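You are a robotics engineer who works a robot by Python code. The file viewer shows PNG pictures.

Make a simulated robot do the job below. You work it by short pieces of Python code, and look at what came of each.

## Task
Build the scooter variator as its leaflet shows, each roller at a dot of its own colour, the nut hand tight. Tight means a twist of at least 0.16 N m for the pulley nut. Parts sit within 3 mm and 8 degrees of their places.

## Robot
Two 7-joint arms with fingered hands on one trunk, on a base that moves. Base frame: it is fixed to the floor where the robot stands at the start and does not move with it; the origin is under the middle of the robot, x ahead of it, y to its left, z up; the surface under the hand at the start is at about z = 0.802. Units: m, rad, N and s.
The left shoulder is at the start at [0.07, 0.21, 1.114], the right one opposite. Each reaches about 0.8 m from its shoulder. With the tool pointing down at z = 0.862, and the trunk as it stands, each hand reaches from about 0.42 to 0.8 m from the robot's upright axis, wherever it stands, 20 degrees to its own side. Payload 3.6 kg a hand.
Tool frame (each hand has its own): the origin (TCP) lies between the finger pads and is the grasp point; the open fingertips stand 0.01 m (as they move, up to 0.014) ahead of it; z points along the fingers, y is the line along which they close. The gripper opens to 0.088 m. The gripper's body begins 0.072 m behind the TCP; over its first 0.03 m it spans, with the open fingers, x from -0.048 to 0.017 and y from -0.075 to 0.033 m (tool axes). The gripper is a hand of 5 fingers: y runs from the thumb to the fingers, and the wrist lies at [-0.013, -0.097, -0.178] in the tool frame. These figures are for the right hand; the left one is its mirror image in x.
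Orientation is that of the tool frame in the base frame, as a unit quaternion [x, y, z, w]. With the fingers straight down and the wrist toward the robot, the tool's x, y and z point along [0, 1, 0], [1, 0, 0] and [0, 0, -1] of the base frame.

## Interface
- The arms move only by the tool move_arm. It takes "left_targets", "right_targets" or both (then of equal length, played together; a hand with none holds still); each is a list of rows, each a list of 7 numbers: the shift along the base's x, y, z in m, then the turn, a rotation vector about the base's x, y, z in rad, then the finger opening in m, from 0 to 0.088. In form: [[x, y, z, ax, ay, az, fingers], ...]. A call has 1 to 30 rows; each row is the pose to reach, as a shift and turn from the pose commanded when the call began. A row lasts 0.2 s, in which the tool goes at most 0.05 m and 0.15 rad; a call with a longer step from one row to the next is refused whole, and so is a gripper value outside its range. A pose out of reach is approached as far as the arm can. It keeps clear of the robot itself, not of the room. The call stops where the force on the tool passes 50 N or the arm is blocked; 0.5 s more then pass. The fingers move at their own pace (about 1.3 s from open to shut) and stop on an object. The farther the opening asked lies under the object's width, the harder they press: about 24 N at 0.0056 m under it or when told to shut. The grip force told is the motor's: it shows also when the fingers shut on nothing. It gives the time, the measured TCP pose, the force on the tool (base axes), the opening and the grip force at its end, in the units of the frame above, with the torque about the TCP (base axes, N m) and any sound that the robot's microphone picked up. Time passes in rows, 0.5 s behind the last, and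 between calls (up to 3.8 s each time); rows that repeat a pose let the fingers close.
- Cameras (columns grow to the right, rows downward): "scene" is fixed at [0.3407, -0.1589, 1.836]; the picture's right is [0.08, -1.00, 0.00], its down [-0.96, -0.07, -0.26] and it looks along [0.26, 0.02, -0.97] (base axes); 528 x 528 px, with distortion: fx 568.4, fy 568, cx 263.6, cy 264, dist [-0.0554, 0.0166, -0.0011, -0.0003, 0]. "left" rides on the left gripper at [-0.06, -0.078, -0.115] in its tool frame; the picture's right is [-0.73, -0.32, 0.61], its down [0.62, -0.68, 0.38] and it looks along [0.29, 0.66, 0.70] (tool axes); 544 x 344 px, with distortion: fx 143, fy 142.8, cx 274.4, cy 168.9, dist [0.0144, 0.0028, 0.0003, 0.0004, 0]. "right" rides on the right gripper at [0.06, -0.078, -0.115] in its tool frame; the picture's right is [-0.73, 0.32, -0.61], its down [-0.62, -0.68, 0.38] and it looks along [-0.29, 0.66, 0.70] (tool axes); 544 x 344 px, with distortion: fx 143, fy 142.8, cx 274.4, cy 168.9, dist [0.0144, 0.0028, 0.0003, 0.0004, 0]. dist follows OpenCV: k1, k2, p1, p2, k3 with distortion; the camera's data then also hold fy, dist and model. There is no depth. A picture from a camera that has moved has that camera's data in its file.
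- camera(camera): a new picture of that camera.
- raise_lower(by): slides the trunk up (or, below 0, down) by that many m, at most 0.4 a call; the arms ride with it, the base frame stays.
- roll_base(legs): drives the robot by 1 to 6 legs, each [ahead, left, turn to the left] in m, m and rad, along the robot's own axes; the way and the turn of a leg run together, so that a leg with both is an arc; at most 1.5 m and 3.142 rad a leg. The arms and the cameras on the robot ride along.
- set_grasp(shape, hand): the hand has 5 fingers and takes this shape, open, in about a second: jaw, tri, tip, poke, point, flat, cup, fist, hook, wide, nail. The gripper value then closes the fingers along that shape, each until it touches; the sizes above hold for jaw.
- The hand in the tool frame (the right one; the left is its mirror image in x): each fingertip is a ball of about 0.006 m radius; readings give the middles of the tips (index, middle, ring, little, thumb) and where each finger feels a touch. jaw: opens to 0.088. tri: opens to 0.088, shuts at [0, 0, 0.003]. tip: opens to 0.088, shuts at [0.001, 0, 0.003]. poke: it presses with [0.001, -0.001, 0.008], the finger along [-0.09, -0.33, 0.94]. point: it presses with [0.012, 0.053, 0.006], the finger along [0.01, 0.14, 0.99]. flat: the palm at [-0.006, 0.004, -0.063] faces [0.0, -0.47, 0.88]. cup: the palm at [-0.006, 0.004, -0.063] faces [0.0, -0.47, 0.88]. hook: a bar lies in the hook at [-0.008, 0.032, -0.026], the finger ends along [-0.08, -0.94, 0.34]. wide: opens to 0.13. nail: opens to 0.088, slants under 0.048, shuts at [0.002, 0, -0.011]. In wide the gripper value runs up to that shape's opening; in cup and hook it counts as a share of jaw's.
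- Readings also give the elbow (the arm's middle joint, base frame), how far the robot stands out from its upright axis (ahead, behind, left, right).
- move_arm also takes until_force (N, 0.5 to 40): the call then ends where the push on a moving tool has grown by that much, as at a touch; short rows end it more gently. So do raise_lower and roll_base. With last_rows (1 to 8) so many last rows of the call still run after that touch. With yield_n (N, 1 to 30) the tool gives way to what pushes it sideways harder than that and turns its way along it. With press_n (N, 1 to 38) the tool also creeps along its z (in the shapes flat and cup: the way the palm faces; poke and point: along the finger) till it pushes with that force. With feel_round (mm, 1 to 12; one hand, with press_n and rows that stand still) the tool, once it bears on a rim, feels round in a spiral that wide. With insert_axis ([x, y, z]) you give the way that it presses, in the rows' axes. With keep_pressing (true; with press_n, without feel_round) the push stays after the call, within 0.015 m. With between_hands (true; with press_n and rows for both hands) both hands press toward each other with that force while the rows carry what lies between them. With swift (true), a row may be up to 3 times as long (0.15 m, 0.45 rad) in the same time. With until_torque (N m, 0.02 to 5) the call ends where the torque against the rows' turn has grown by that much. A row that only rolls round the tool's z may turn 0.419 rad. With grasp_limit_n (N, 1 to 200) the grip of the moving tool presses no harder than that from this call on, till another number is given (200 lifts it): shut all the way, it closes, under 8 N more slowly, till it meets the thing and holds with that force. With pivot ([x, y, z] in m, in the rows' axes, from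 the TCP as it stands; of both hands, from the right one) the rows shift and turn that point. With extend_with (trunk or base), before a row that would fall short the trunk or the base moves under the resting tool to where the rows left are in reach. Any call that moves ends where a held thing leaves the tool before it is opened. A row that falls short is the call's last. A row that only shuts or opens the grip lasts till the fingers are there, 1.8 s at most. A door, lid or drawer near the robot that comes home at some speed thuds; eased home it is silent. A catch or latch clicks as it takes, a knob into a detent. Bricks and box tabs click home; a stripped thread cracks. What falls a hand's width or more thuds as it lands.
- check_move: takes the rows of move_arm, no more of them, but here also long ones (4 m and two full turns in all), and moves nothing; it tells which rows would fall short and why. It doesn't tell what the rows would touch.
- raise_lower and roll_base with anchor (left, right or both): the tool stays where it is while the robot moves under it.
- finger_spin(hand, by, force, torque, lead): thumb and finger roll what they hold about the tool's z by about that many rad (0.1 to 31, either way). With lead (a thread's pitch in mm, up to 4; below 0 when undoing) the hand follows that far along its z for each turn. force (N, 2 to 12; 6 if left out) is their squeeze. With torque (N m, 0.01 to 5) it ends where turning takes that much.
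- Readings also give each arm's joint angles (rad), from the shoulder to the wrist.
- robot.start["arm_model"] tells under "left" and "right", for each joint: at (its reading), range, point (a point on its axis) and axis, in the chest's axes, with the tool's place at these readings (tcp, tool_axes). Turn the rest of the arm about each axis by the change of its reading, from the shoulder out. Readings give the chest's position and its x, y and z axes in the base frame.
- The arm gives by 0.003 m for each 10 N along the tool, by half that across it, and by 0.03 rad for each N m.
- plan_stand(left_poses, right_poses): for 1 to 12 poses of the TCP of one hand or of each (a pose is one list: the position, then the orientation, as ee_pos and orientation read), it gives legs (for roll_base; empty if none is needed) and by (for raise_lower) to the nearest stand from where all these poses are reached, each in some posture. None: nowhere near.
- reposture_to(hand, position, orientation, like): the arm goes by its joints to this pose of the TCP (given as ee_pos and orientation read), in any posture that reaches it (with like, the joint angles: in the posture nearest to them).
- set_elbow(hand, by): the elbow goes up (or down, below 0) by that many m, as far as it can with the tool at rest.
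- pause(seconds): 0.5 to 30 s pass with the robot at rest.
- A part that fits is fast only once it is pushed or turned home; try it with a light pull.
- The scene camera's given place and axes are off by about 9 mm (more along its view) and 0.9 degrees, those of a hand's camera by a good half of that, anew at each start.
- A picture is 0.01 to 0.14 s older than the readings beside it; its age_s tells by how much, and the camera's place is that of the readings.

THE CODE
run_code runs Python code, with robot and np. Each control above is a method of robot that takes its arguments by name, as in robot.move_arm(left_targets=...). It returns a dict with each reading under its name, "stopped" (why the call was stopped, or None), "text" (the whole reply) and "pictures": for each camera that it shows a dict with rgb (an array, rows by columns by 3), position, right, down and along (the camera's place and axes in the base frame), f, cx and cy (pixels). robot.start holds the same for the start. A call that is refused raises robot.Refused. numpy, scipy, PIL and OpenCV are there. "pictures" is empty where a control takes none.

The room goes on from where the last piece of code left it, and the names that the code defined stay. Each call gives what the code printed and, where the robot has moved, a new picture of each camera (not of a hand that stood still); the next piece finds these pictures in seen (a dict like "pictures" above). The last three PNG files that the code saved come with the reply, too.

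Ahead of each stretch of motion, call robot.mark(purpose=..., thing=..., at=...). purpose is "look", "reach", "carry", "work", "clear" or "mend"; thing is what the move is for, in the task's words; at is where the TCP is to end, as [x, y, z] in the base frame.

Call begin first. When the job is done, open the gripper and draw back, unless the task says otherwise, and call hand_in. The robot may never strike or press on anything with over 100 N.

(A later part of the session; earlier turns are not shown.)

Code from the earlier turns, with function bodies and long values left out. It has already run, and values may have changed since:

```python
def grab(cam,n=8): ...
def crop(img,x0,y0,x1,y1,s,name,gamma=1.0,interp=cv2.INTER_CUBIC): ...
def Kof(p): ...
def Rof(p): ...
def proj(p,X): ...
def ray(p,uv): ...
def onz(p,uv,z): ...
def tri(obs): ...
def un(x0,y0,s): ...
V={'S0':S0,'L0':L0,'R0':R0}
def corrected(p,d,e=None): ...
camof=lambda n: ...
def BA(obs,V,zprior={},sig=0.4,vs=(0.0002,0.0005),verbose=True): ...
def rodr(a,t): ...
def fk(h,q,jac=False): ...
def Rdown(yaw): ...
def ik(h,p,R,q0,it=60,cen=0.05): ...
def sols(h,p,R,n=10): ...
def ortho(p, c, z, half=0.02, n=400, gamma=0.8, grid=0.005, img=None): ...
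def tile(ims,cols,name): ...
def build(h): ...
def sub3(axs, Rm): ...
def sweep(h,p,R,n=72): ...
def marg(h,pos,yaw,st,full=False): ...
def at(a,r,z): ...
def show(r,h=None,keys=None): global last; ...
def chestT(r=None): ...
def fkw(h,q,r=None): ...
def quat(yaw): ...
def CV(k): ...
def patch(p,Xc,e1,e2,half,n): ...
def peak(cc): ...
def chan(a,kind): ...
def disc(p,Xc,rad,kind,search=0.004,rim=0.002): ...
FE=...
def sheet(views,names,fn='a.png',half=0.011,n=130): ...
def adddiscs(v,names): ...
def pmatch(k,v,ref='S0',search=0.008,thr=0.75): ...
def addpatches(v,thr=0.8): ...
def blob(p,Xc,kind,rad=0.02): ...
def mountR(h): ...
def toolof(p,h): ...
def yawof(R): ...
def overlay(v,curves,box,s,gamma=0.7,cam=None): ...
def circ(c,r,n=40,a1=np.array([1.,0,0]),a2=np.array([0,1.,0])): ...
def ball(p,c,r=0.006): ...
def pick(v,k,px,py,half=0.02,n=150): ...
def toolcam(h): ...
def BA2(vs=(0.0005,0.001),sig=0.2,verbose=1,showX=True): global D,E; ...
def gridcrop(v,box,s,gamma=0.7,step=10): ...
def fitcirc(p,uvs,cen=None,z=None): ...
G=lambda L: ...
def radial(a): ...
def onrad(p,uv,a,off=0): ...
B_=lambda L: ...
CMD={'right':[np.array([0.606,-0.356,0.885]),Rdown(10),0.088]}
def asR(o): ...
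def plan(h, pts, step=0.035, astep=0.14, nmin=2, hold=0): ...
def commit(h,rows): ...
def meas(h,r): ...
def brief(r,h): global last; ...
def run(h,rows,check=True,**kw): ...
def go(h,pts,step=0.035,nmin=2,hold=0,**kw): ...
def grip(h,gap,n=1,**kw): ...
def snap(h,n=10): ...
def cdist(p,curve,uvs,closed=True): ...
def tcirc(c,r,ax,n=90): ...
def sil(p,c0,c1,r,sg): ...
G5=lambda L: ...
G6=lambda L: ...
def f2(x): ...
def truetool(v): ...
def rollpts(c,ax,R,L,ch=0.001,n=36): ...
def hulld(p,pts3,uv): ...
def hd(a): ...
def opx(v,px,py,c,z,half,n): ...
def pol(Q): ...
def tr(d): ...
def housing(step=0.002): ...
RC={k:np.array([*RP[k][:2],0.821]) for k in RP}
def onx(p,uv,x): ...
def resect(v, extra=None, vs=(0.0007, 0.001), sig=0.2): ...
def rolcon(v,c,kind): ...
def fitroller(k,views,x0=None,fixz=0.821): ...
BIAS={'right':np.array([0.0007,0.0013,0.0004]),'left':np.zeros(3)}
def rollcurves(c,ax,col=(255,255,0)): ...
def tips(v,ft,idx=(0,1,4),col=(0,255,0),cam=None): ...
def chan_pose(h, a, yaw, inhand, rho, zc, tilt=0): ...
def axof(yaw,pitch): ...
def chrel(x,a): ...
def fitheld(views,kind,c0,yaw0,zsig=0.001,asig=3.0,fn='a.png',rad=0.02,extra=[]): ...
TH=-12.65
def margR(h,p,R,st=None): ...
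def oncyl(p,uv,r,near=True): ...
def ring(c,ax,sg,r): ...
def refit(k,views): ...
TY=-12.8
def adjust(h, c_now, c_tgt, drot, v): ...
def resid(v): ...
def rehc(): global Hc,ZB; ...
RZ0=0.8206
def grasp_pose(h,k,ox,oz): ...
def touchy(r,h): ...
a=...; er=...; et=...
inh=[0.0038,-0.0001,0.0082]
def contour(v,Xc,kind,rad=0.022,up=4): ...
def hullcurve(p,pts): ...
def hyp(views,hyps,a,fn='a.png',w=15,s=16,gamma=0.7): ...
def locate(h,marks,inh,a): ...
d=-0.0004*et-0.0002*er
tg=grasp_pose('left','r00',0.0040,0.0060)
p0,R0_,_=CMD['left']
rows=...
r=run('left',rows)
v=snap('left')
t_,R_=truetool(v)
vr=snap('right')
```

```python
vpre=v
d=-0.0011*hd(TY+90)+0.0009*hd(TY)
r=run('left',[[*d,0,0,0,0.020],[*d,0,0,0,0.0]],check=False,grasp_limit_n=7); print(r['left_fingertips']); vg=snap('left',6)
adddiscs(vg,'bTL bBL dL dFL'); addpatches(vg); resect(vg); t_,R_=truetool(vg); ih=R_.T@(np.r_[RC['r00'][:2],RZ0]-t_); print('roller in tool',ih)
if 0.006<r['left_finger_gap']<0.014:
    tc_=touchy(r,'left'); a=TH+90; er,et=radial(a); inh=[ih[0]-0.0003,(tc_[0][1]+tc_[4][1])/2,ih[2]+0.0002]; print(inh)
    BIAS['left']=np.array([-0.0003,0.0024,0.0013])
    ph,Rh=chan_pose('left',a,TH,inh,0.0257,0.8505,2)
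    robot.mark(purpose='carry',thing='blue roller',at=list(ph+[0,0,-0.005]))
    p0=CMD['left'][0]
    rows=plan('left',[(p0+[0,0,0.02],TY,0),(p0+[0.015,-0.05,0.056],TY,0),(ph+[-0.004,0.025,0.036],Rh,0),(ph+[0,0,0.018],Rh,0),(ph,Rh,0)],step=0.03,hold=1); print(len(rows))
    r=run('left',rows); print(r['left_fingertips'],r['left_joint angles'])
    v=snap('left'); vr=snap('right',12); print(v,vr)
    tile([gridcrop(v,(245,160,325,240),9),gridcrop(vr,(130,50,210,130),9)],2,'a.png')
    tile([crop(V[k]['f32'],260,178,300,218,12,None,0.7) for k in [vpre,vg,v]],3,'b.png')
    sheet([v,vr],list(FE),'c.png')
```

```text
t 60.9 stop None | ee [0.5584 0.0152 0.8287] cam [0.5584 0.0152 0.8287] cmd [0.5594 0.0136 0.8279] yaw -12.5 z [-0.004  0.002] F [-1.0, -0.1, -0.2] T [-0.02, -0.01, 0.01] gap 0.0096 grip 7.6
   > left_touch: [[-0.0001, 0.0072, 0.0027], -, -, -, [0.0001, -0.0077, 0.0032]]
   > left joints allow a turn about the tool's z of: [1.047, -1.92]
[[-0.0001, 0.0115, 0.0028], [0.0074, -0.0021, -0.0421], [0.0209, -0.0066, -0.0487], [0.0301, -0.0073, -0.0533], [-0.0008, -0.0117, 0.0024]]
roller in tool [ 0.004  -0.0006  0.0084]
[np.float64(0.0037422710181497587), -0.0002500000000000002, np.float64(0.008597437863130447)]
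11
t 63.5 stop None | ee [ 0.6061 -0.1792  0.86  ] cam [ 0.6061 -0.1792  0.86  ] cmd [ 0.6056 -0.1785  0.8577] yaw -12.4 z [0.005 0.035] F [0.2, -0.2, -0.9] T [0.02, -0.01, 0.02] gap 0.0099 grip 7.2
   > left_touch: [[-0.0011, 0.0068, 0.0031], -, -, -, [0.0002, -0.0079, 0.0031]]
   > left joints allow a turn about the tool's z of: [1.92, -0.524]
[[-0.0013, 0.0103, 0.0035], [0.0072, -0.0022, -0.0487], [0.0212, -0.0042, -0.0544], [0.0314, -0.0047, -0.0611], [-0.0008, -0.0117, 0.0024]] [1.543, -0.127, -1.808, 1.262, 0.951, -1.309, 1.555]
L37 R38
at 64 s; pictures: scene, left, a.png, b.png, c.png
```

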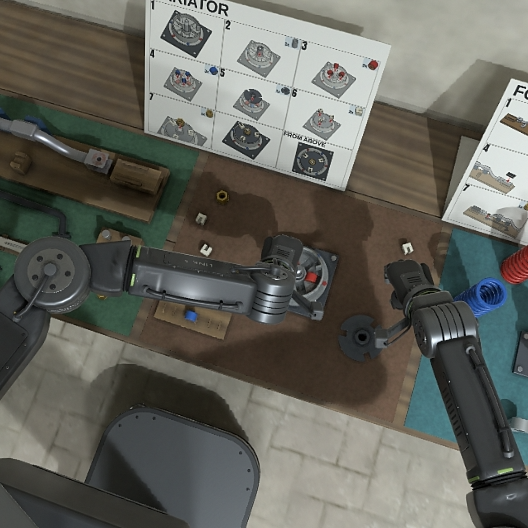

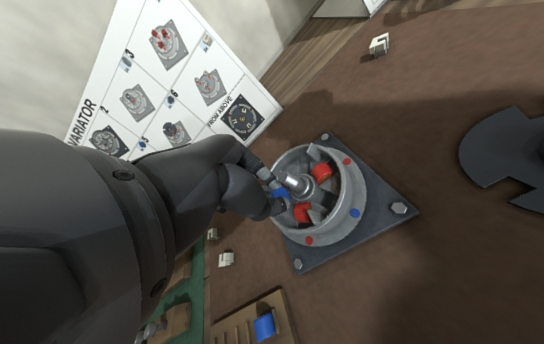

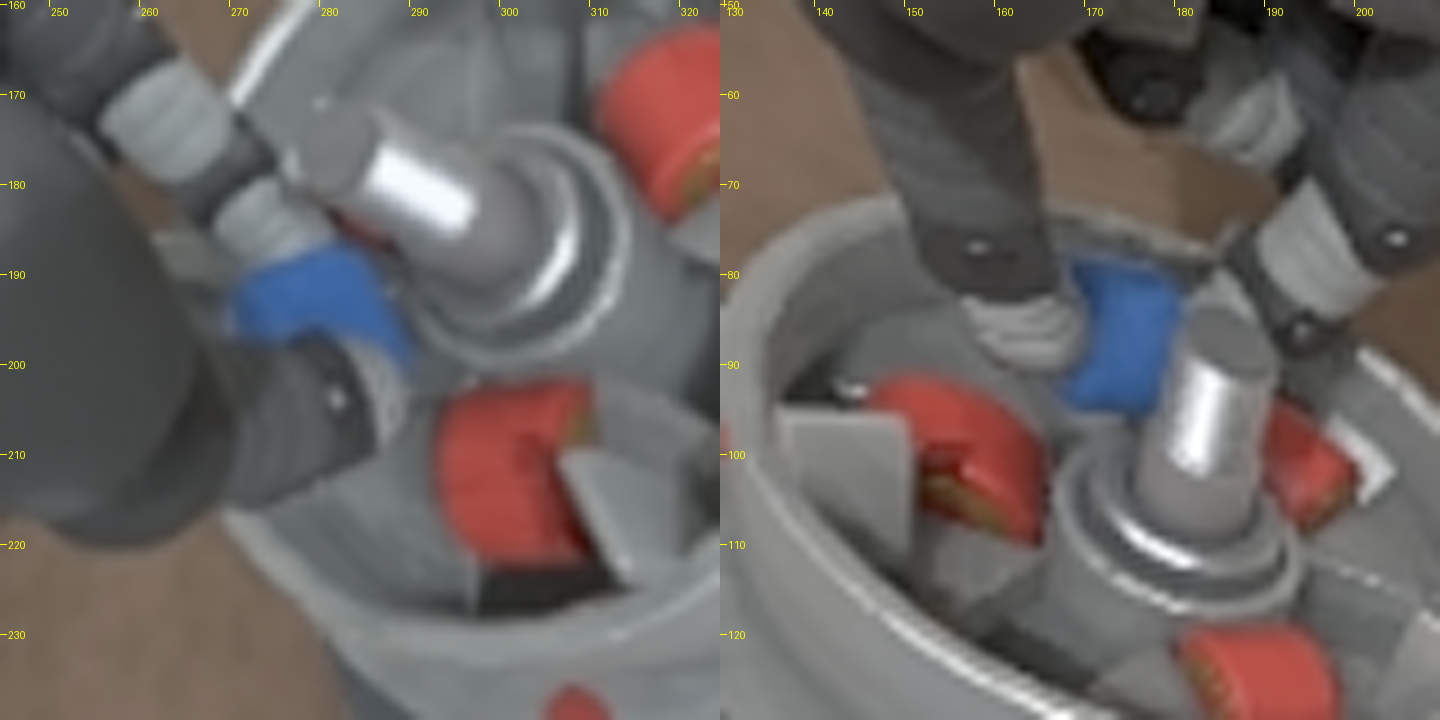

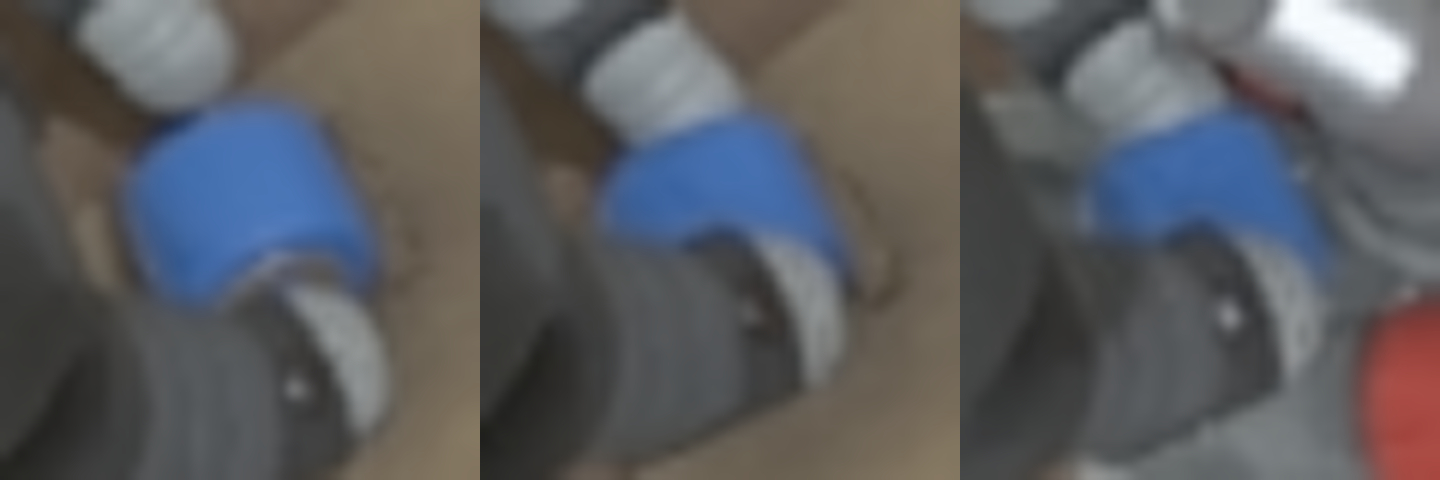

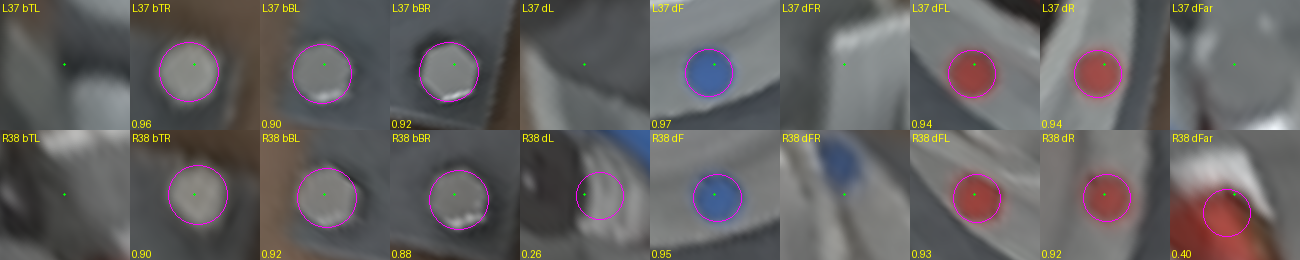

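```python
adddiscs(v,'bTR bBL bBR dR dF dFL'); addpatches(v); adddiscs(vr,'bTR bBL bBR dF dFL dR'); addpatches(vr)
print(resect(v),resect(vr),'true-cmd',truetool(v)[0]-CMD['left'][0]); print(resid(v))
inh=[0.0036,-0.0004,0.0086]
t_,R_=truetool(v); c0=t_+R_@inh; print('pred',chrel(np.r_[c0,yawof(R_),np.degrees(R_[2,1])],a))
for i in (0,4):
    q=t_+R_@np.array(r['left_fingertips'][i]); print('tip',i,chrel(np.r_[q,0,0],a))
for vs_ in ([v],[vr],[v,vr]):
    x,m=fitheld(vs_,'blue',c0,TH,zsig=0.0005,rad=0.016,asig=3,fn='a.png' if len(vs_)==2 else None); print(vs_,chrel(x,a),m,R_.T@(x[:3]-t_),x[5:])
```

```text
(16, array([ 1. , -0.8,  0.7, -0.1, -1.7,  0.2]), np.float64(0.12)) (14, array([ 0.5,  0.5, -0.1, -0. , -0.7,  0.1]), np.float64(0.08)) true-cmd [-0.0004  0.0016  0.0016]
{'bTR': (0.33, 0.24), 'bBL': (-0.09, -0.08), 'bBR': (-0.04, -0.01), 'dF': (0.05, -0.08), 'dFL': (-0.19, -0.12), 'dR': (0.16, -0.06)}
pred rho 24.8 tau 0.15 z 0.8508 dyaw 0.3 pitch -0.3
tip 0 rho 19.8 tau -10.59 z 0.8557 dyaw 12.7 pitch 0.0
tip 4 rho 20.1 tau 11.41 z 0.8569 dyaw 12.7 pitch 0.0
['L37'] rho 24.1 tau -0.41 z 0.8508 dyaw -0.7 pitch 0.4 0.11 [0.0029 0.0002 0.0086] [-0.1947]
['R38'] rho 24.8 tau -0.50 z 0.8508 dyaw -0.4 pitch -0.7 0.1 [0.0036 0.0003 0.0086] [-0.3114]
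['L37', 'R38'] rho 23.4 tau 0.41 z 0.8522 dyaw -0.9 pitch -0.4 0.12 [ 0.0023 -0.0007  0.0071] [-0.2656 -0.369 ]
at 64 s; pictures: a.png
```

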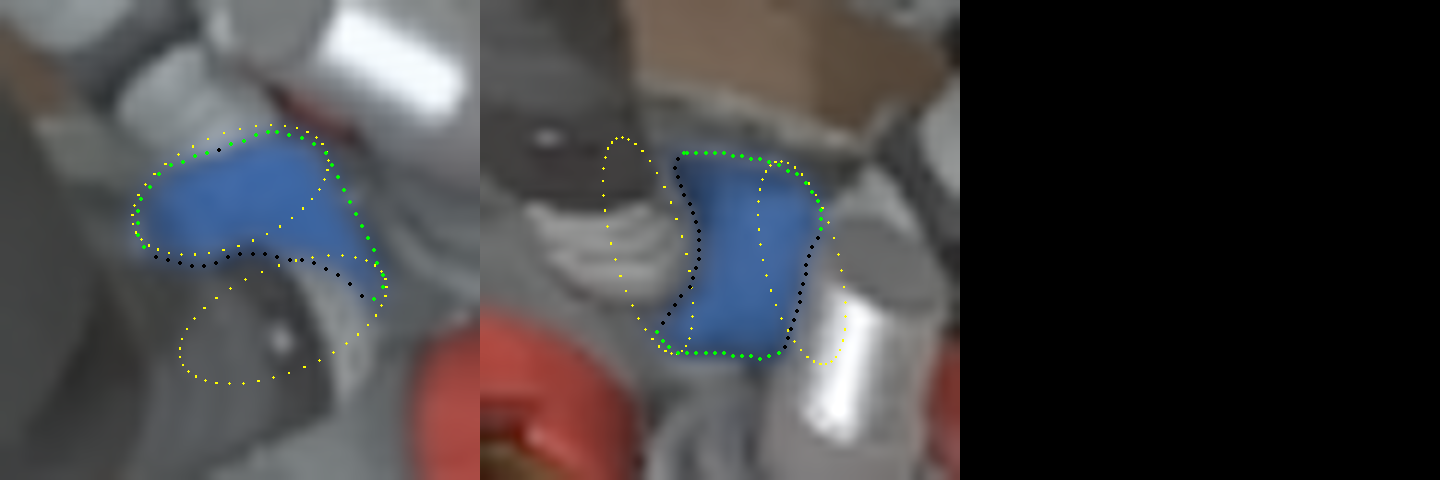

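```python
d=0.0014*er
robot.mark(purpose='carry',thing='blue roller into its channel',at=list(CMD['left'][0]+d+[0,0,-0.006]))
r=run('left',[[*(d[:2]*f_),z,0,0,0,0] for f_,z in ((0.7,-0.0012),(1,-0.003),(1,-0.0048),(1,-0.006))],until_force=2.5); print(r['left_fingertips'])
v,c0=locate('left','bTR bBL bBR dR dF dFL',[0.003,-0.0003,0.0083],a)
tile([crop(V[k]['f32'],260,178,310,228,12,None,0.7) for k in ['L37',v]],3,'b.png')
```

```text
t 64.7 stop None | ee [ 0.6058 -0.1758  0.852 ] cam [ 0.6058 -0.1758  0.852 ] cmd [ 0.6059 -0.1771  0.8517] yaw -12.5 z [0.003 0.031] F [0.5, -0.4, 0.3] T [-0.03, 0.03, 0.0] gap 0.0096 grip 6.8
   > left_touch: [[-0.0014, 0.0069, 0.0032], -, -, -, [-0.0004, -0.0078, 0.0024]]
   > left joints allow a turn about the tool's z of: [1.92, -0.524]
[[-0.0013, 0.0103, 0.0035], [0.0072, -0.0022, -0.0487], [0.0212, -0.0042, -0.0544], [0.0314, -0.0047, -0.0611], [-0.0015, -0.0126, 0.0038]]
L39 16 0.09 true-cmd [0.0001 0.0026 0.0014] pred rho 26.6 tau -0.24 z 0.8449 dyaw 0.2 pitch -0.2 {}
at 65 s; pictures: scene, left, b.png
```

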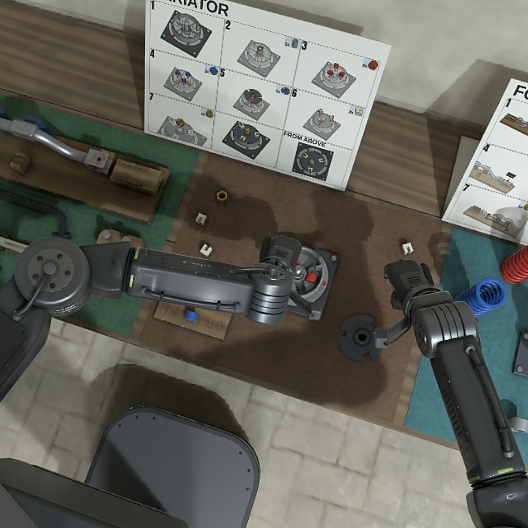

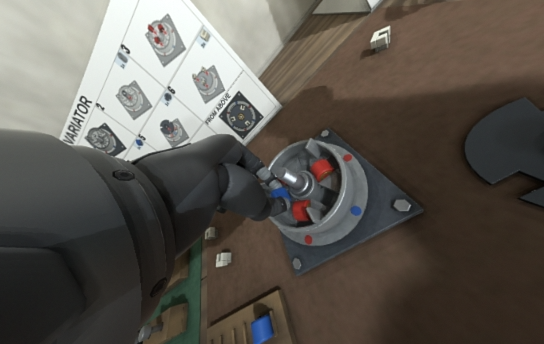

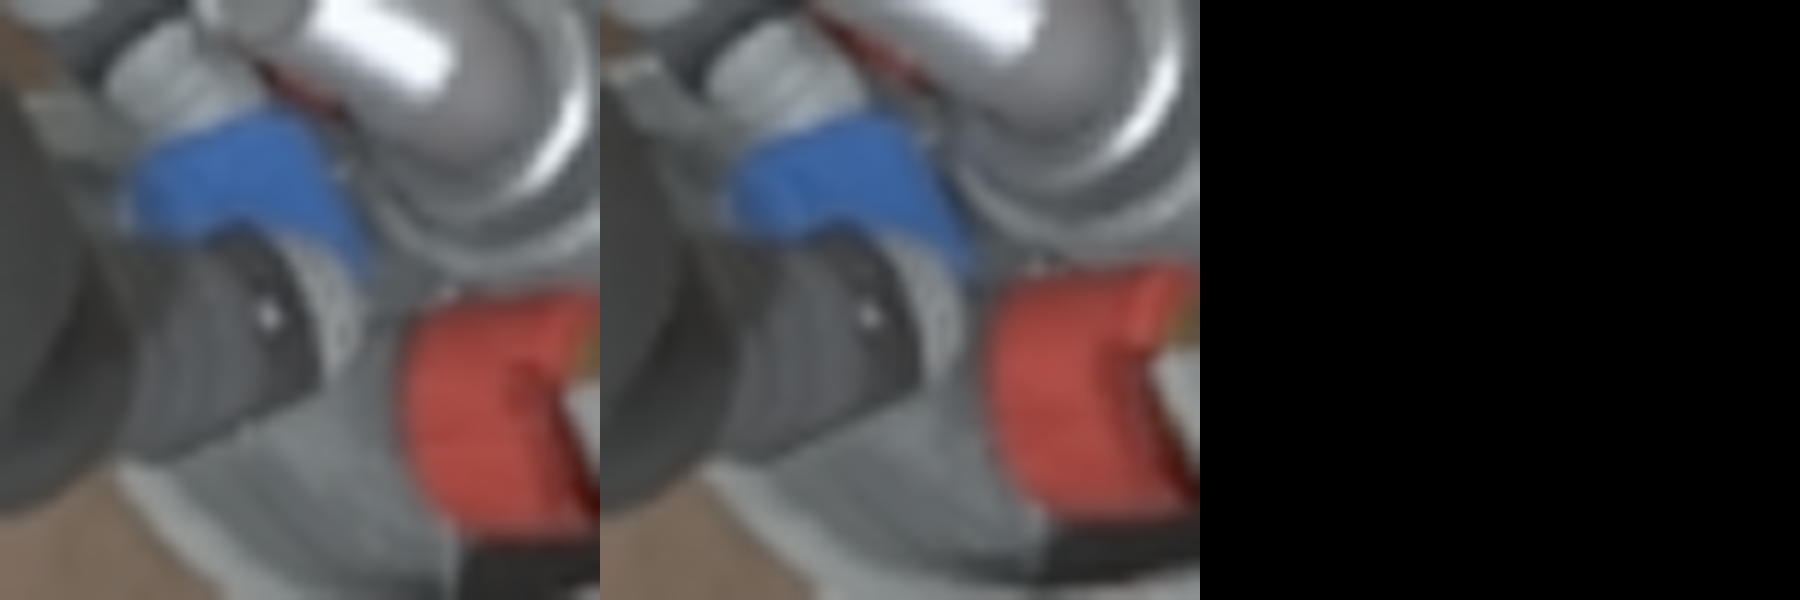

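```python
robot.mark(purpose='clear',thing='blue roller',at=list(CMD['left'][0]+[0,0,0.04]))
r=grip('left',0.016)
BIAS['left']=np.array([-0.0010,0.0024,0.0015])
tg=grasp_pose('left','r11',-0.0050,0.0055)
robot.mark(purpose='reach',thing='blue roller',at=list(tg))
p0,R0_,_=CMD['left']
rows=plan('left',[(p0+[0,0,0.02],R0_,0.016),(p0+[-0.008,0.022,0.042],TY,0.02),(np.array([0.535,-0.05,0.885]),TY,0.024),(tg+[0.002,-0.003,0.032],TY,0.024),(tg+[0,0,0.014],TY,0.024),(tg,TY,0.023)],step=0.035,hold=1); print(len(rows))
r=run('left',rows); print(r['left_fingertips'],r['left_joint angles'])
v=snap('left'); print(v); adddiscs(v,'bTL bBL dL dFL'); addpatches(v); print(resect(v),truetool(v)[0]-CMD['left'][0],resid(v))
t_,R_=truetool(v); print('roller in tool',R_.T@(np.r_[RC['r11'][:2],RZ0]-t_))
x_,m=fitheld([v],'blue',np.r_[RC['r11'][:2],RZ0],TY,zsig=0.0003,rad=0.016,fn=None); print('fit',R_.T@(x_[:3]-t_),x_[3:])
overlay(v,tips(v,r['left_fingertips'],(0,4))+sum([rollcurves(np.r_[RC[k][:2],RZ0],hd(TY)) for k in ['r11','r02']],[]),(250,130,350,230),8,0.6).save('a.png')
vr=snap('right'); gridcrop(vr,(120,60,230,150),9).save('b.png')
```

```text
t 65.6 stop None | ee [ 0.6055 -0.1762  0.852 ] cam [ 0.6055 -0.1762  0.852 ] cmd [ 0.6059 -0.1771  0.8517] yaw -12.5 z [0.003 0.031] F [-0.2, -1.1, -0.5] T [0.01, 0.01, -0.02] gap 0.0135 grip 0.0
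   > left_mean force: [-0.22, -0.1, -0.21]
   > left joints allow a turn about the tool's z of: [1.92, -0.524]
9
t 67.9 stop None | ee [ 0.5102 -0.009   0.8273] cam [ 0.5102 -0.009   0.8273] cmd [ 0.5104 -0.0095  0.8276] yaw -12.9 z [0.    0.003] F [-0.6, -0.4, 0.2] T [0.01, 0.0, 0.01] gap 0.0222 grip 0.0
   > left joints allow a turn about the tool's z of: [1.222, -1.745]
[[-0.001, 0.0168, 0.0044], [0.0076, -0.003, -0.0392], [0.0203, -0.0058, -0.0457], [0.03, -0.0065, -0.052], [0.0003, -0.0187, 0.0036]] [1.852, 0.199, -2.217, 2.166, 0.836, -1.25, 2.215]
L40
(13, array([-0. ,  0.1,  1.1,  0.2, -0.4,  0.8]), np.float64(0.07)) [-0.002   0.0024  0.0013] {'bTL': (-0.01, -0.04), 'bBL': (-0.01, 0.07), 'dL': (0.05, -0.17), 'dFL': (-0.02, -0.06)}
roller in tool [-0.0048  0.0005  0.0083]
fit [-0.0047  0.0003  0.0083] [-13.2637  -1.2164  -0.2029]
at 68 s; pictures: scene, left, a.png, b.png
```

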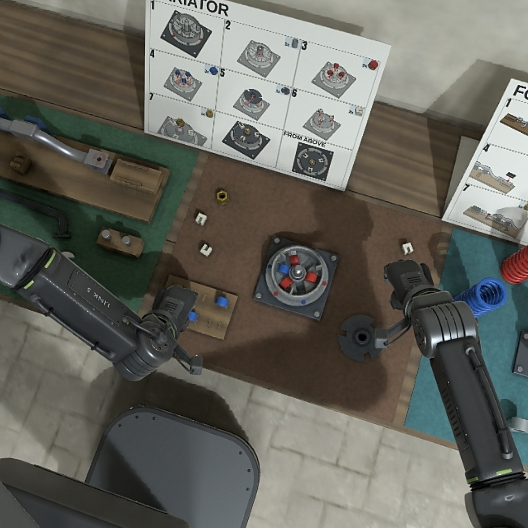

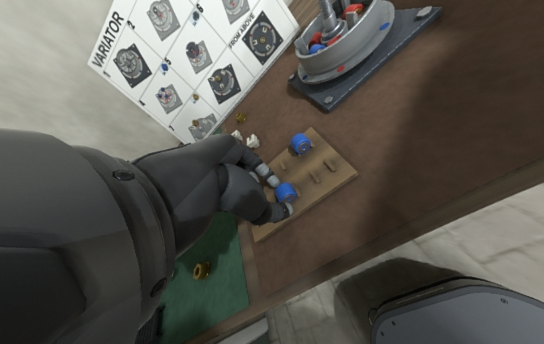

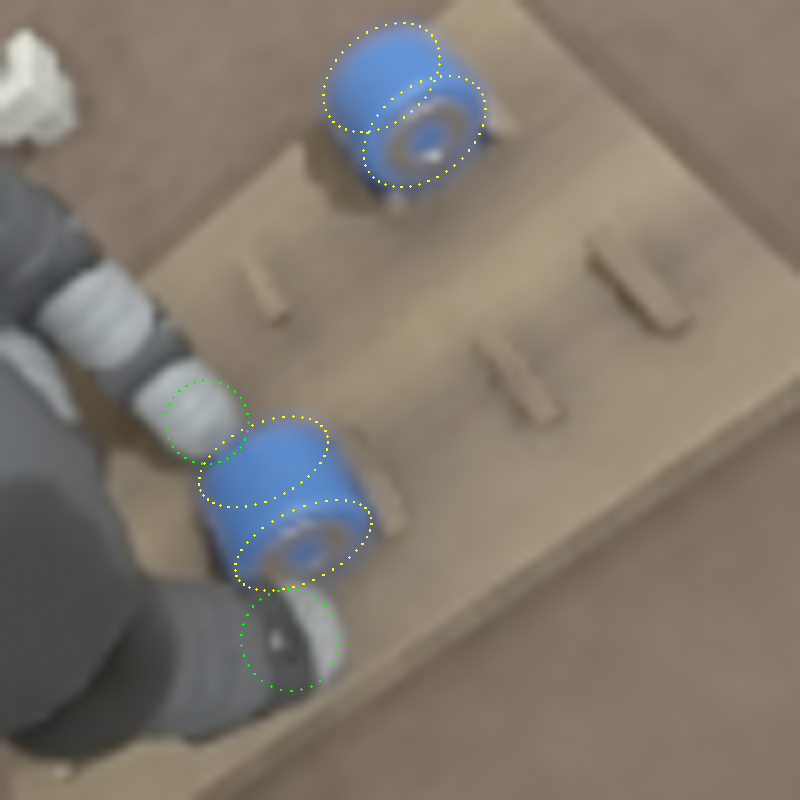

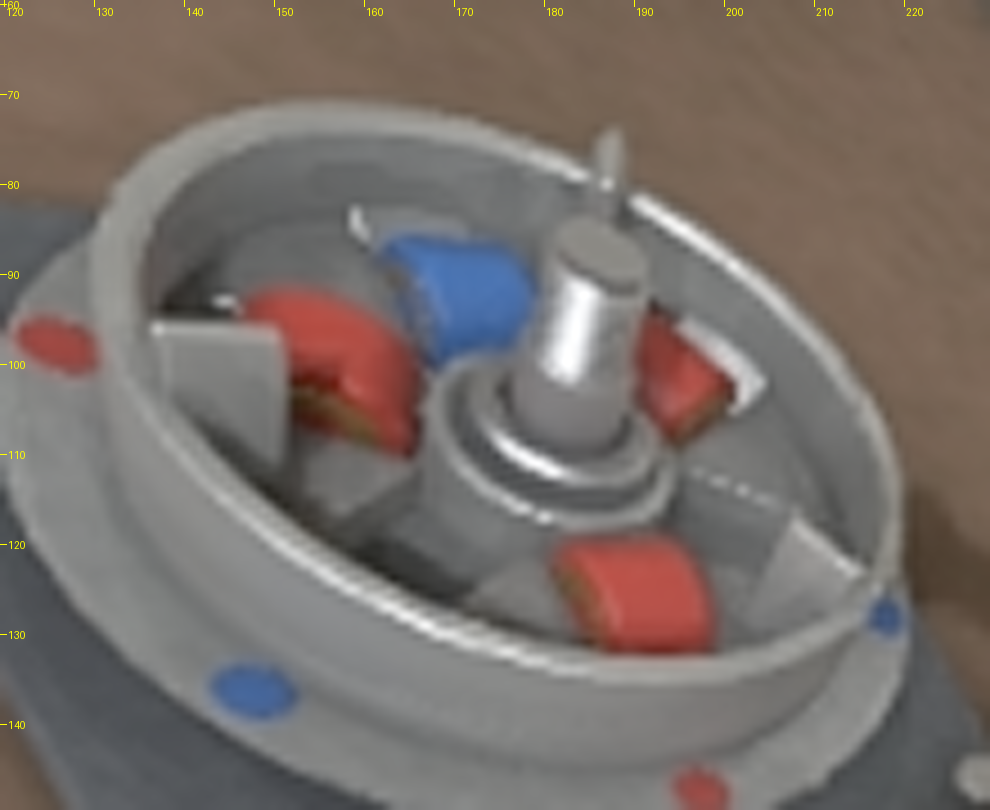

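```python
vpre=v
d=0.0008*hd(TY)
r=run('left',[[*d,0,0,0,0.020],[*d,0,0,0,0.0]],check=False,grasp_limit_n=7); print(r['left_fingertips']); vg=snap('left',6)
adddiscs(vg,'bTL bBL dL dFL'); addpatches(vg); resect(vg); t_,R_=truetool(vg); ih=R_.T@(np.r_[RC['r11'][:2],RZ0]-t_); print('roller in tool',ih)
if 0.006<r['left_finger_gap']<0.014:
    tc_=touchy(r,'left'); a=TH+210; er,et=radial(a); inh=[ih[0],(tc_[0][1]+tc_[4][1])/2,ih[2]]; print(inh)
    BIAS['left']=np.array([-0.0001,0.0026,0.0013])
    ph,Rh=chan_pose('left',a,TH-60,inh,0.0250,0.852,0)
    robot.mark(purpose='carry',thing='blue roller',at=list(ph+[0,0,-0.006]))
    p0=CMD['left'][0]
    rows=plan('left',[(p0+[0,0,0.02],TY,0),(p0+[0.022,-0.06,0.058],-30,0),(ph+[-0.008,0.03,0.036],-66,0),(ph+[0,0,0.018],Rh,0),(ph,Rh,0)],step=0.03,hold=1); print(len(rows))
    r=run('left',rows); print(r['left_fingertips'],r['left_joint angles'])
    v=snap('left'); vr=snap('right',12); print(v,vr)
    tile([gridcrop(v,(245,160,325,240),9),gridcrop(vr,(125,60,205,140),9)],2,'a.png')
    tile([crop(V[k]['f32'],265,175,305,215,12,None,0.7) for k in [vpre,vg,v]],3,'b.png')
    sheet([v,vr],list(FE),'c.png')
```

```text
t 69.5 stop None | ee [ 0.5087 -0.0089  0.8286] cam [ 0.5087 -0.0089  0.8286] cmd [ 0.5112 -0.0097  0.8276] yaw -12.9 z [0.    0.003] F [-0.4, 0.3, -0.8] T [0.02, 0.0, -0.01] gap 0.0075 grip 7.0
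   > left_touch: [[-0.0007, 0.0076, 0.0039], -, -, -, [0.0005, -0.0072, 0.0031]]
   > left joints allow a turn about the tool's z of: [1.222, -1.745]
[[-0.0016, 0.0122, 0.0038], [0.0069, -0.0037, -0.0456], [0.021, -0.0064, -0.0511], [0.0301, -0.0074, -0.0559], [-0.0002, -0.0115, 0.0028]]
roller in tool [-0.0045 -0.0004  0.0085]
[np.float64(-0.004543021546412662), 0.0002000000000000001, np.float64(0.008463334471918544)]
13
t 72.5 stop None | ee [ 0.5807 -0.204   0.8605] cam [ 0.5807 -0.204   0.8605] cmd [ 0.5808 -0.2057  0.8592] yaw -72.6 z [-0.     0.002] F [-0.1, -0.4, -0.4] T [-0.01, 0.02, 0.0] gap 0.0092 grip 7.1
   > left_touch: [[0.0009, 0.0073, 0.004], -, -, -, [0.0001, -0.0069, 0.0029]]
   > left joints allow a turn about the tool's z of: [0.873, -1.396]
[[0.0, 0.0122, 0.0046], [0.0072, -0.0017, -0.0488], [0.0226, -0.0042, -0.0553], [0.0304, -0.0045, -0.0585], [0.0001, -0.0117, 0.0024]] [1.653, -0.026, -1.96, 1.272, 1.548, -0.6, 0.353]
L43 R44
at 72 s; pictures: scene, left, a.png, b.png, c.png
```

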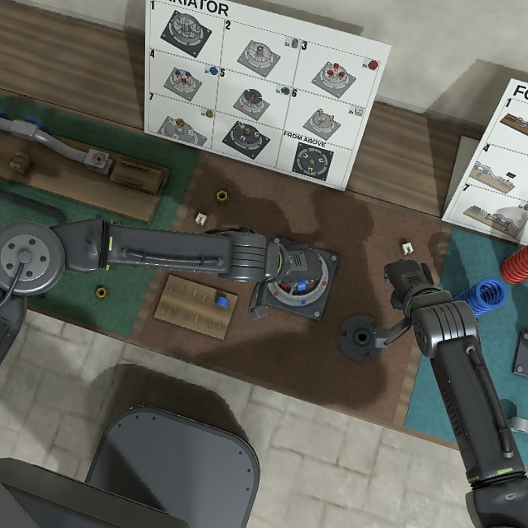

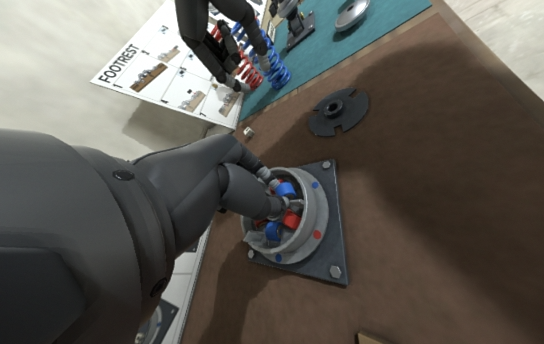

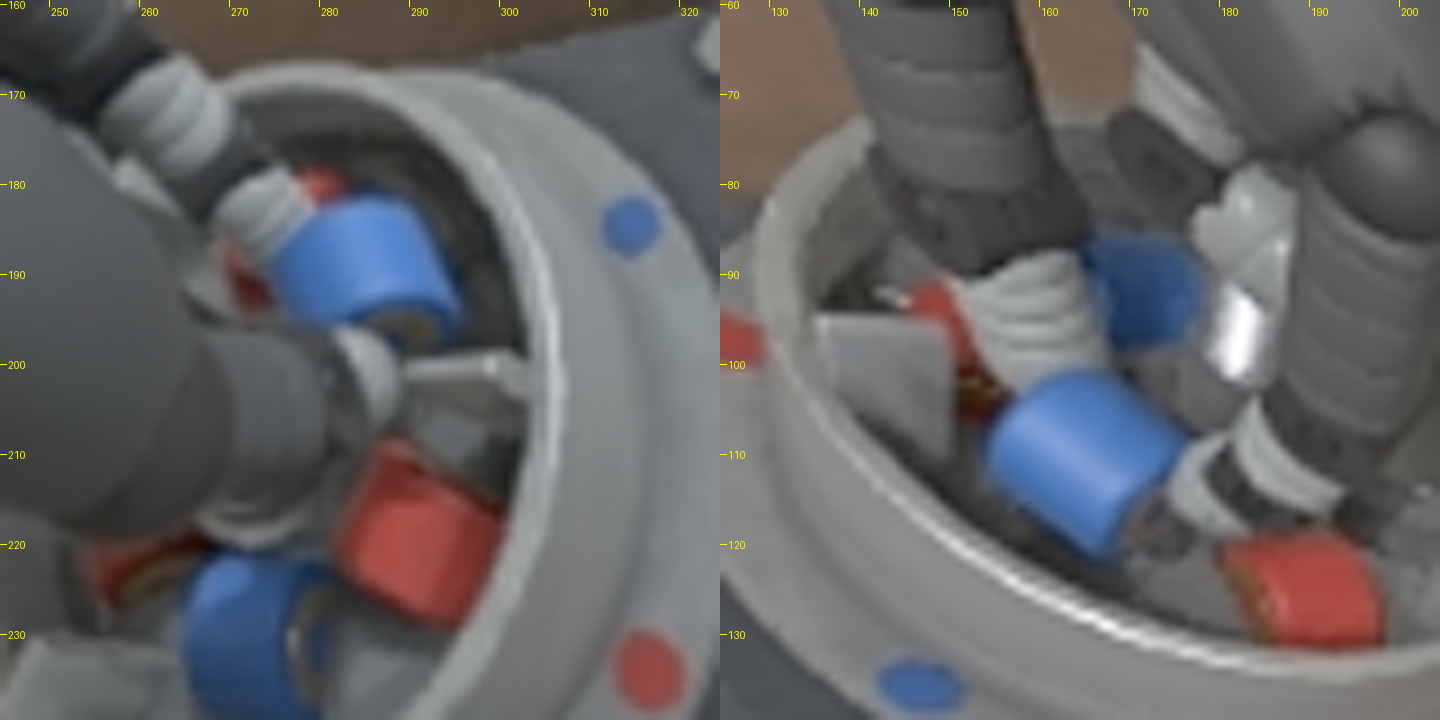

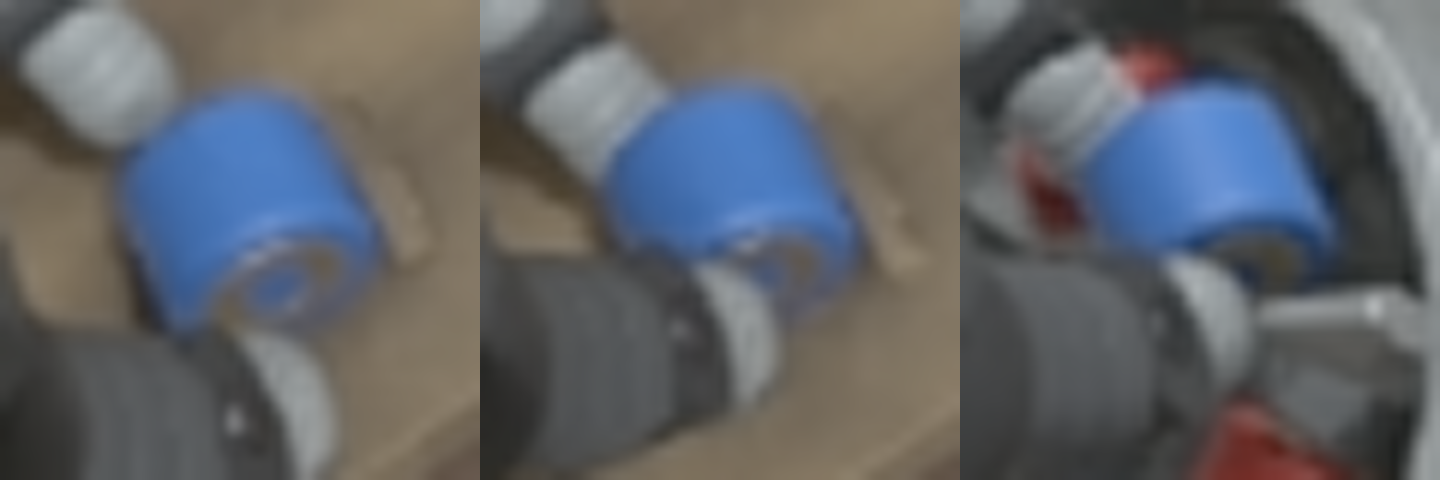

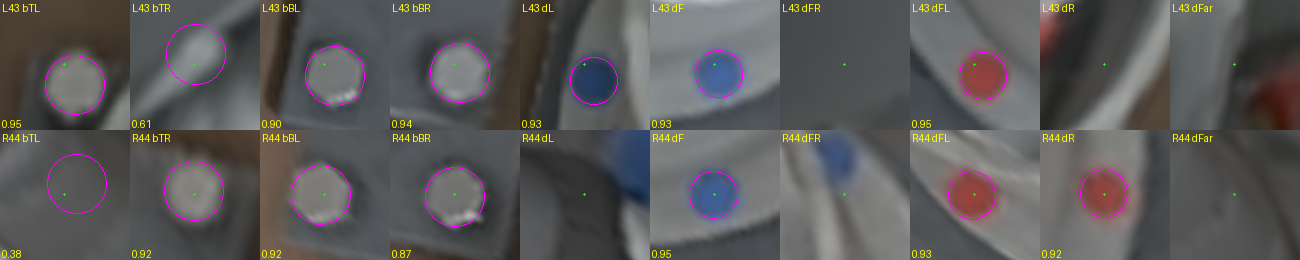

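```python
adddiscs(v,'bTL bBL bBR dL dF dFL'); addpatches(v); adddiscs(vr,'bTR bBL bBR dF dFL dR'); addpatches(vr)
print(resect(v,vs=(0.001,0.0015)),resect(vr),'true-cmd',truetool(v)[0]-CMD['left'][0]); print(resid(v))
t_,R_=truetool(v); c0=t_+R_@inh; print('pred',chrel(np.r_[c0,yawof(R_),np.degrees(R_[2,1])],a))
for i in (0,4):
    q=t_+R_@np.array(r['left_fingertips'][i]); print('tip',i,chrel(np.r_[q,0,0],a))
for vs_ in ([v],[vr],[v,vr]):
    x,m=fitheld(vs_,'blue',c0,TH-60,zsig=0.0005,rad=0.014,asig=3,fn='a.png' if len(vs_)==2 else None); print(vs_,chrel(x,a),m,R_.T@(x[:3]-t_),x[5:])
```

```text
(6, array([ 1. ,  1.5,  1.8,  0.9, -1.2,  0.2]), np.float64(0.1)) (14, array([ 0.5,  0.4, -0.9, -0.5,  0.1,  0. ]), np.float64(0.07)) true-cmd [0.0001 0.0035 0.0009]
{'bTL': (-0.1, 0.21), 'bBL': (-0.06, -0.03), 'bBR': (0.1, 0.13), 'dL': (-0.09, -0.01), 'dF': (0.12, -0.11), 'dFL': (-0.01, -0.06)}
pred rho 24.5 tau -0.78 z 0.8516 dyaw 0.1 pitch -0.2
tip 0 rho 20.0 tau 11.23 z 0.8554 dyaw 72.6 pitch 0.0
tip 4 rho 19.9 tau -12.67 z 0.8577 dyaw 72.6 pitch 0.0
['L43'] rho 25.4 tau 0.36 z 0.8516 dyaw -0.7 pitch 0.1 0.13 [-0.0054  0.0013  0.0084] [0.0798]
['R44'] rho 25.1 tau 0.32 z 0.8516 dyaw -3.0 pitch -0.8 0.08 [-0.0051  0.0013  0.0085] [0.1589]
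['L43', 'R44'] rho 25.3 tau 0.29 z 0.8517 dyaw -1.8 pitch -0.8 0.09 [-0.0053  0.0013  0.0084] [0.1208 0.1056]
at 72 s; pictures: a.png
```

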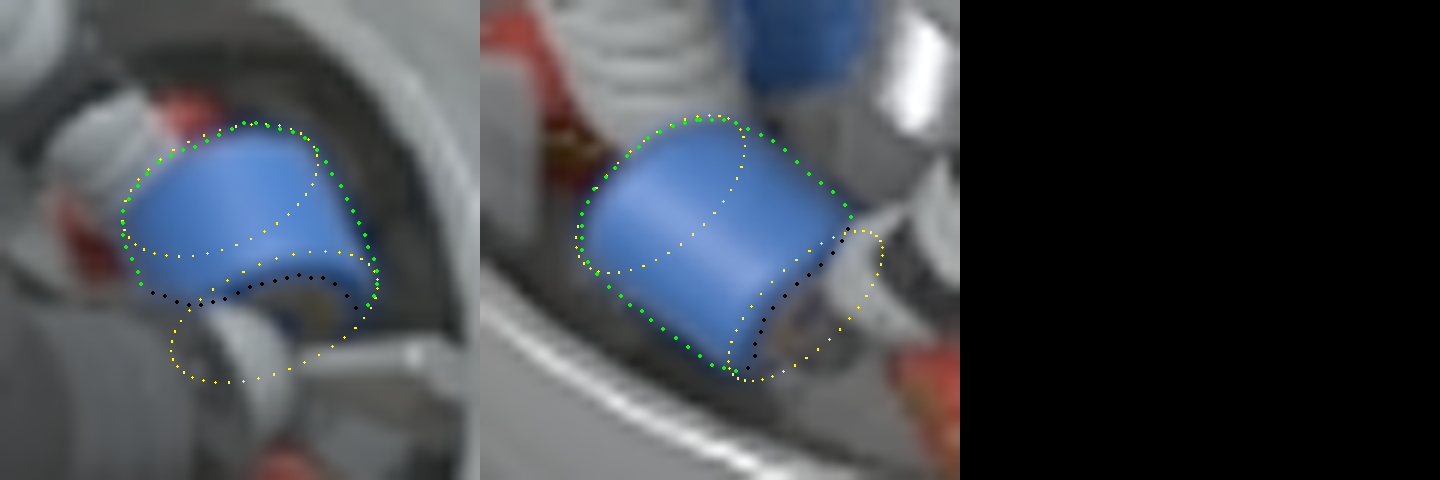

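```python
inh=[-0.0053,0.0013,0.0084]
d=-0.0005*et+0.0003*er
robot.mark(purpose='carry',thing='blue roller into its channel',at=list(CMD['left'][0]+d+[0,0,-0.006]))
r=run('left',[[*(d[:2]*f_),z,0,0,0,0] for f_,z in ((0.7,-0.0012),(1,-0.003),(1,-0.0048),(1,-0.0062))],until_force=2.5); print(r['left_fingertips'])
v,c0=locate('left','bTL bBL bBR dL dF dFL',inh,a); vr=snap('right',10); adddiscs(vr,'bTR bBL bBR dF dFL dR'); addpatches(vr); resect(vr)
x,m=fitheld([v,vr],'blue',c0,TH-60,zsig=0.0005,rad=0.014,asig=3,fn='a.png'); print(chrel(x,a),m)
```

```text
t 73.6 stop None | ee [ 0.5795 -0.2052  0.8533] cam [ 0.5795 -0.2052  0.8533] cmd [ 0.5804 -0.2053  0.853 ] yaw -72.6 z [-0.     0.002] F [0.7, -0.6, 0.2] T [-0.02, 0.03, -0.04] gap 0.0092 grip 6.9
   > left_touch: [[-0.0002, 0.0078, 0.0038], -, -, -, [0.0003, -0.0068, 0.0031]]
   > left joints allow a turn about the tool's z of: [0.873, -1.396]
[[0.0, 0.0122, 0.0046], [0.0072, -0.0017, -0.0488], [0.0226, -0.0042, -0.0553], [0.0304, -0.0045, -0.0585], [0.0001, -0.0117, 0.0024]]
L45 6 0.06 true-cmd [0.0003 0.0024 0.0017] pred rho 25.7 tau 0.86 z 0.8463 dyaw 0.1 pitch -0.2 {}
rho 25.7 tau 1.02 z 0.8464 dyaw -3.1 pitch -0.8 0.09
at 74 s; pictures: scene, left, a.png
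```

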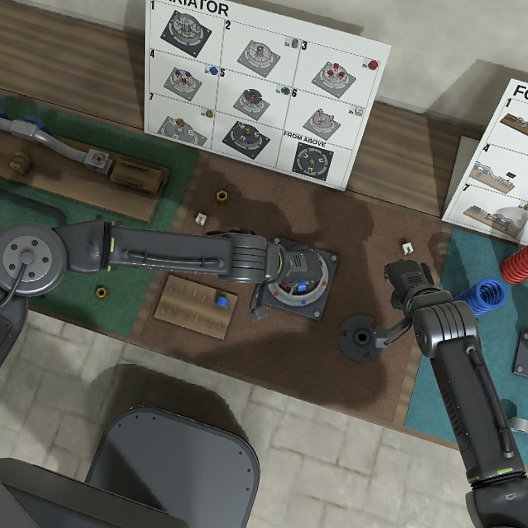

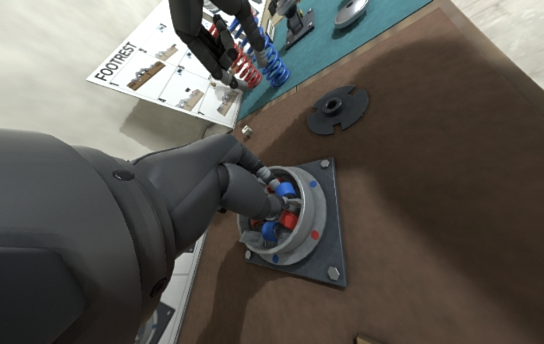

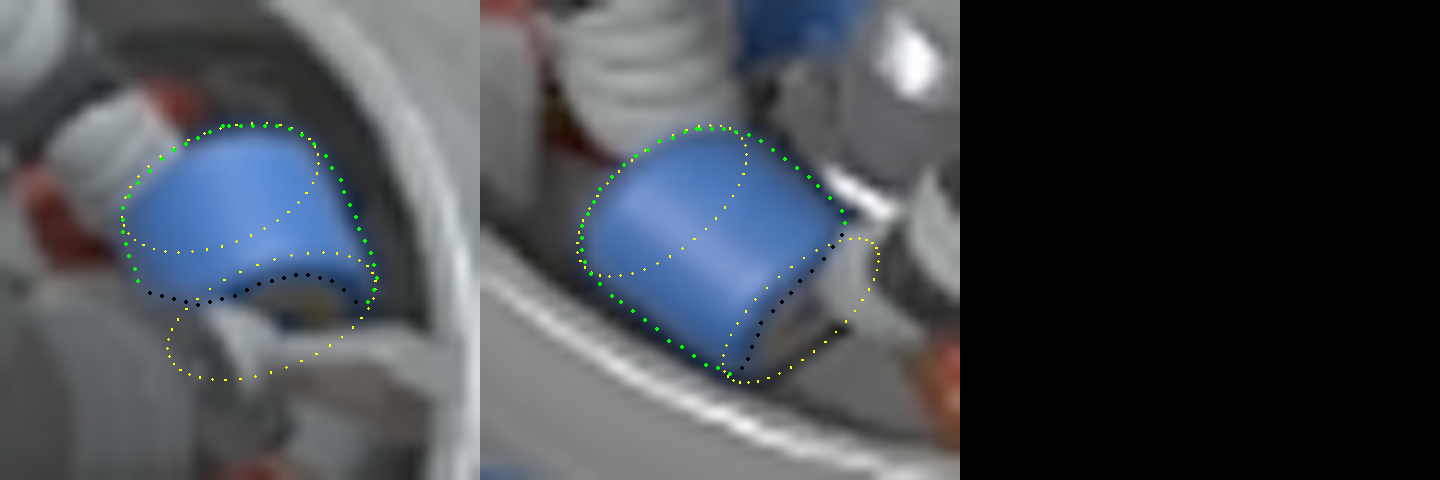

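```python
d=-0.0009*et
r=run('left',[[*d[:2],z,0,0,0,0] for z in (-0.0003,-0.0016)],until_force=2.5)
v,c0=locate('left','bTL bBL bBR dL dF dFL',inh,a); vr=snap('right',10); adddiscs(vr,'bTR bBL bBR dF dFL dR'); addpatches(vr); resect(vr)
x,m=fitheld([v,vr],'blue',c0,TH-60,zsig=0.0005,rad=0.014,asig=3,fn='a.png'); print(chrel(x,a),m)
```

```text
t 74.4 stop None | ee [ 0.5794 -0.204   0.8524] cam [ 0.5794 -0.204   0.8524] cmd [ 0.5801 -0.2044  0.8514] yaw -72.6 z [0. 0.] F [0.1, -0.6, -0.2] T [-0.02, -0.02, -0.01] gap 0.0093 grip 6.8
   > left_touch: [[0.0003, 0.0076, 0.0041], -, -, -, [0.0003, -0.0066, 0.0027]]
   > left joints allow a turn about the tool's z of: [0.873, -1.396]
L47 6 0.08 true-cmd [0.0003 0.0025 0.0018] pred rho 25.7 tau -0.13 z 0.8447 dyaw -0.0 pitch 0.0 {}
rho 25.7 tau 0.13 z 0.8449 dyaw -1.8 pitch -0.1 0.14
at 74 s; pictures: scene, a.png
```

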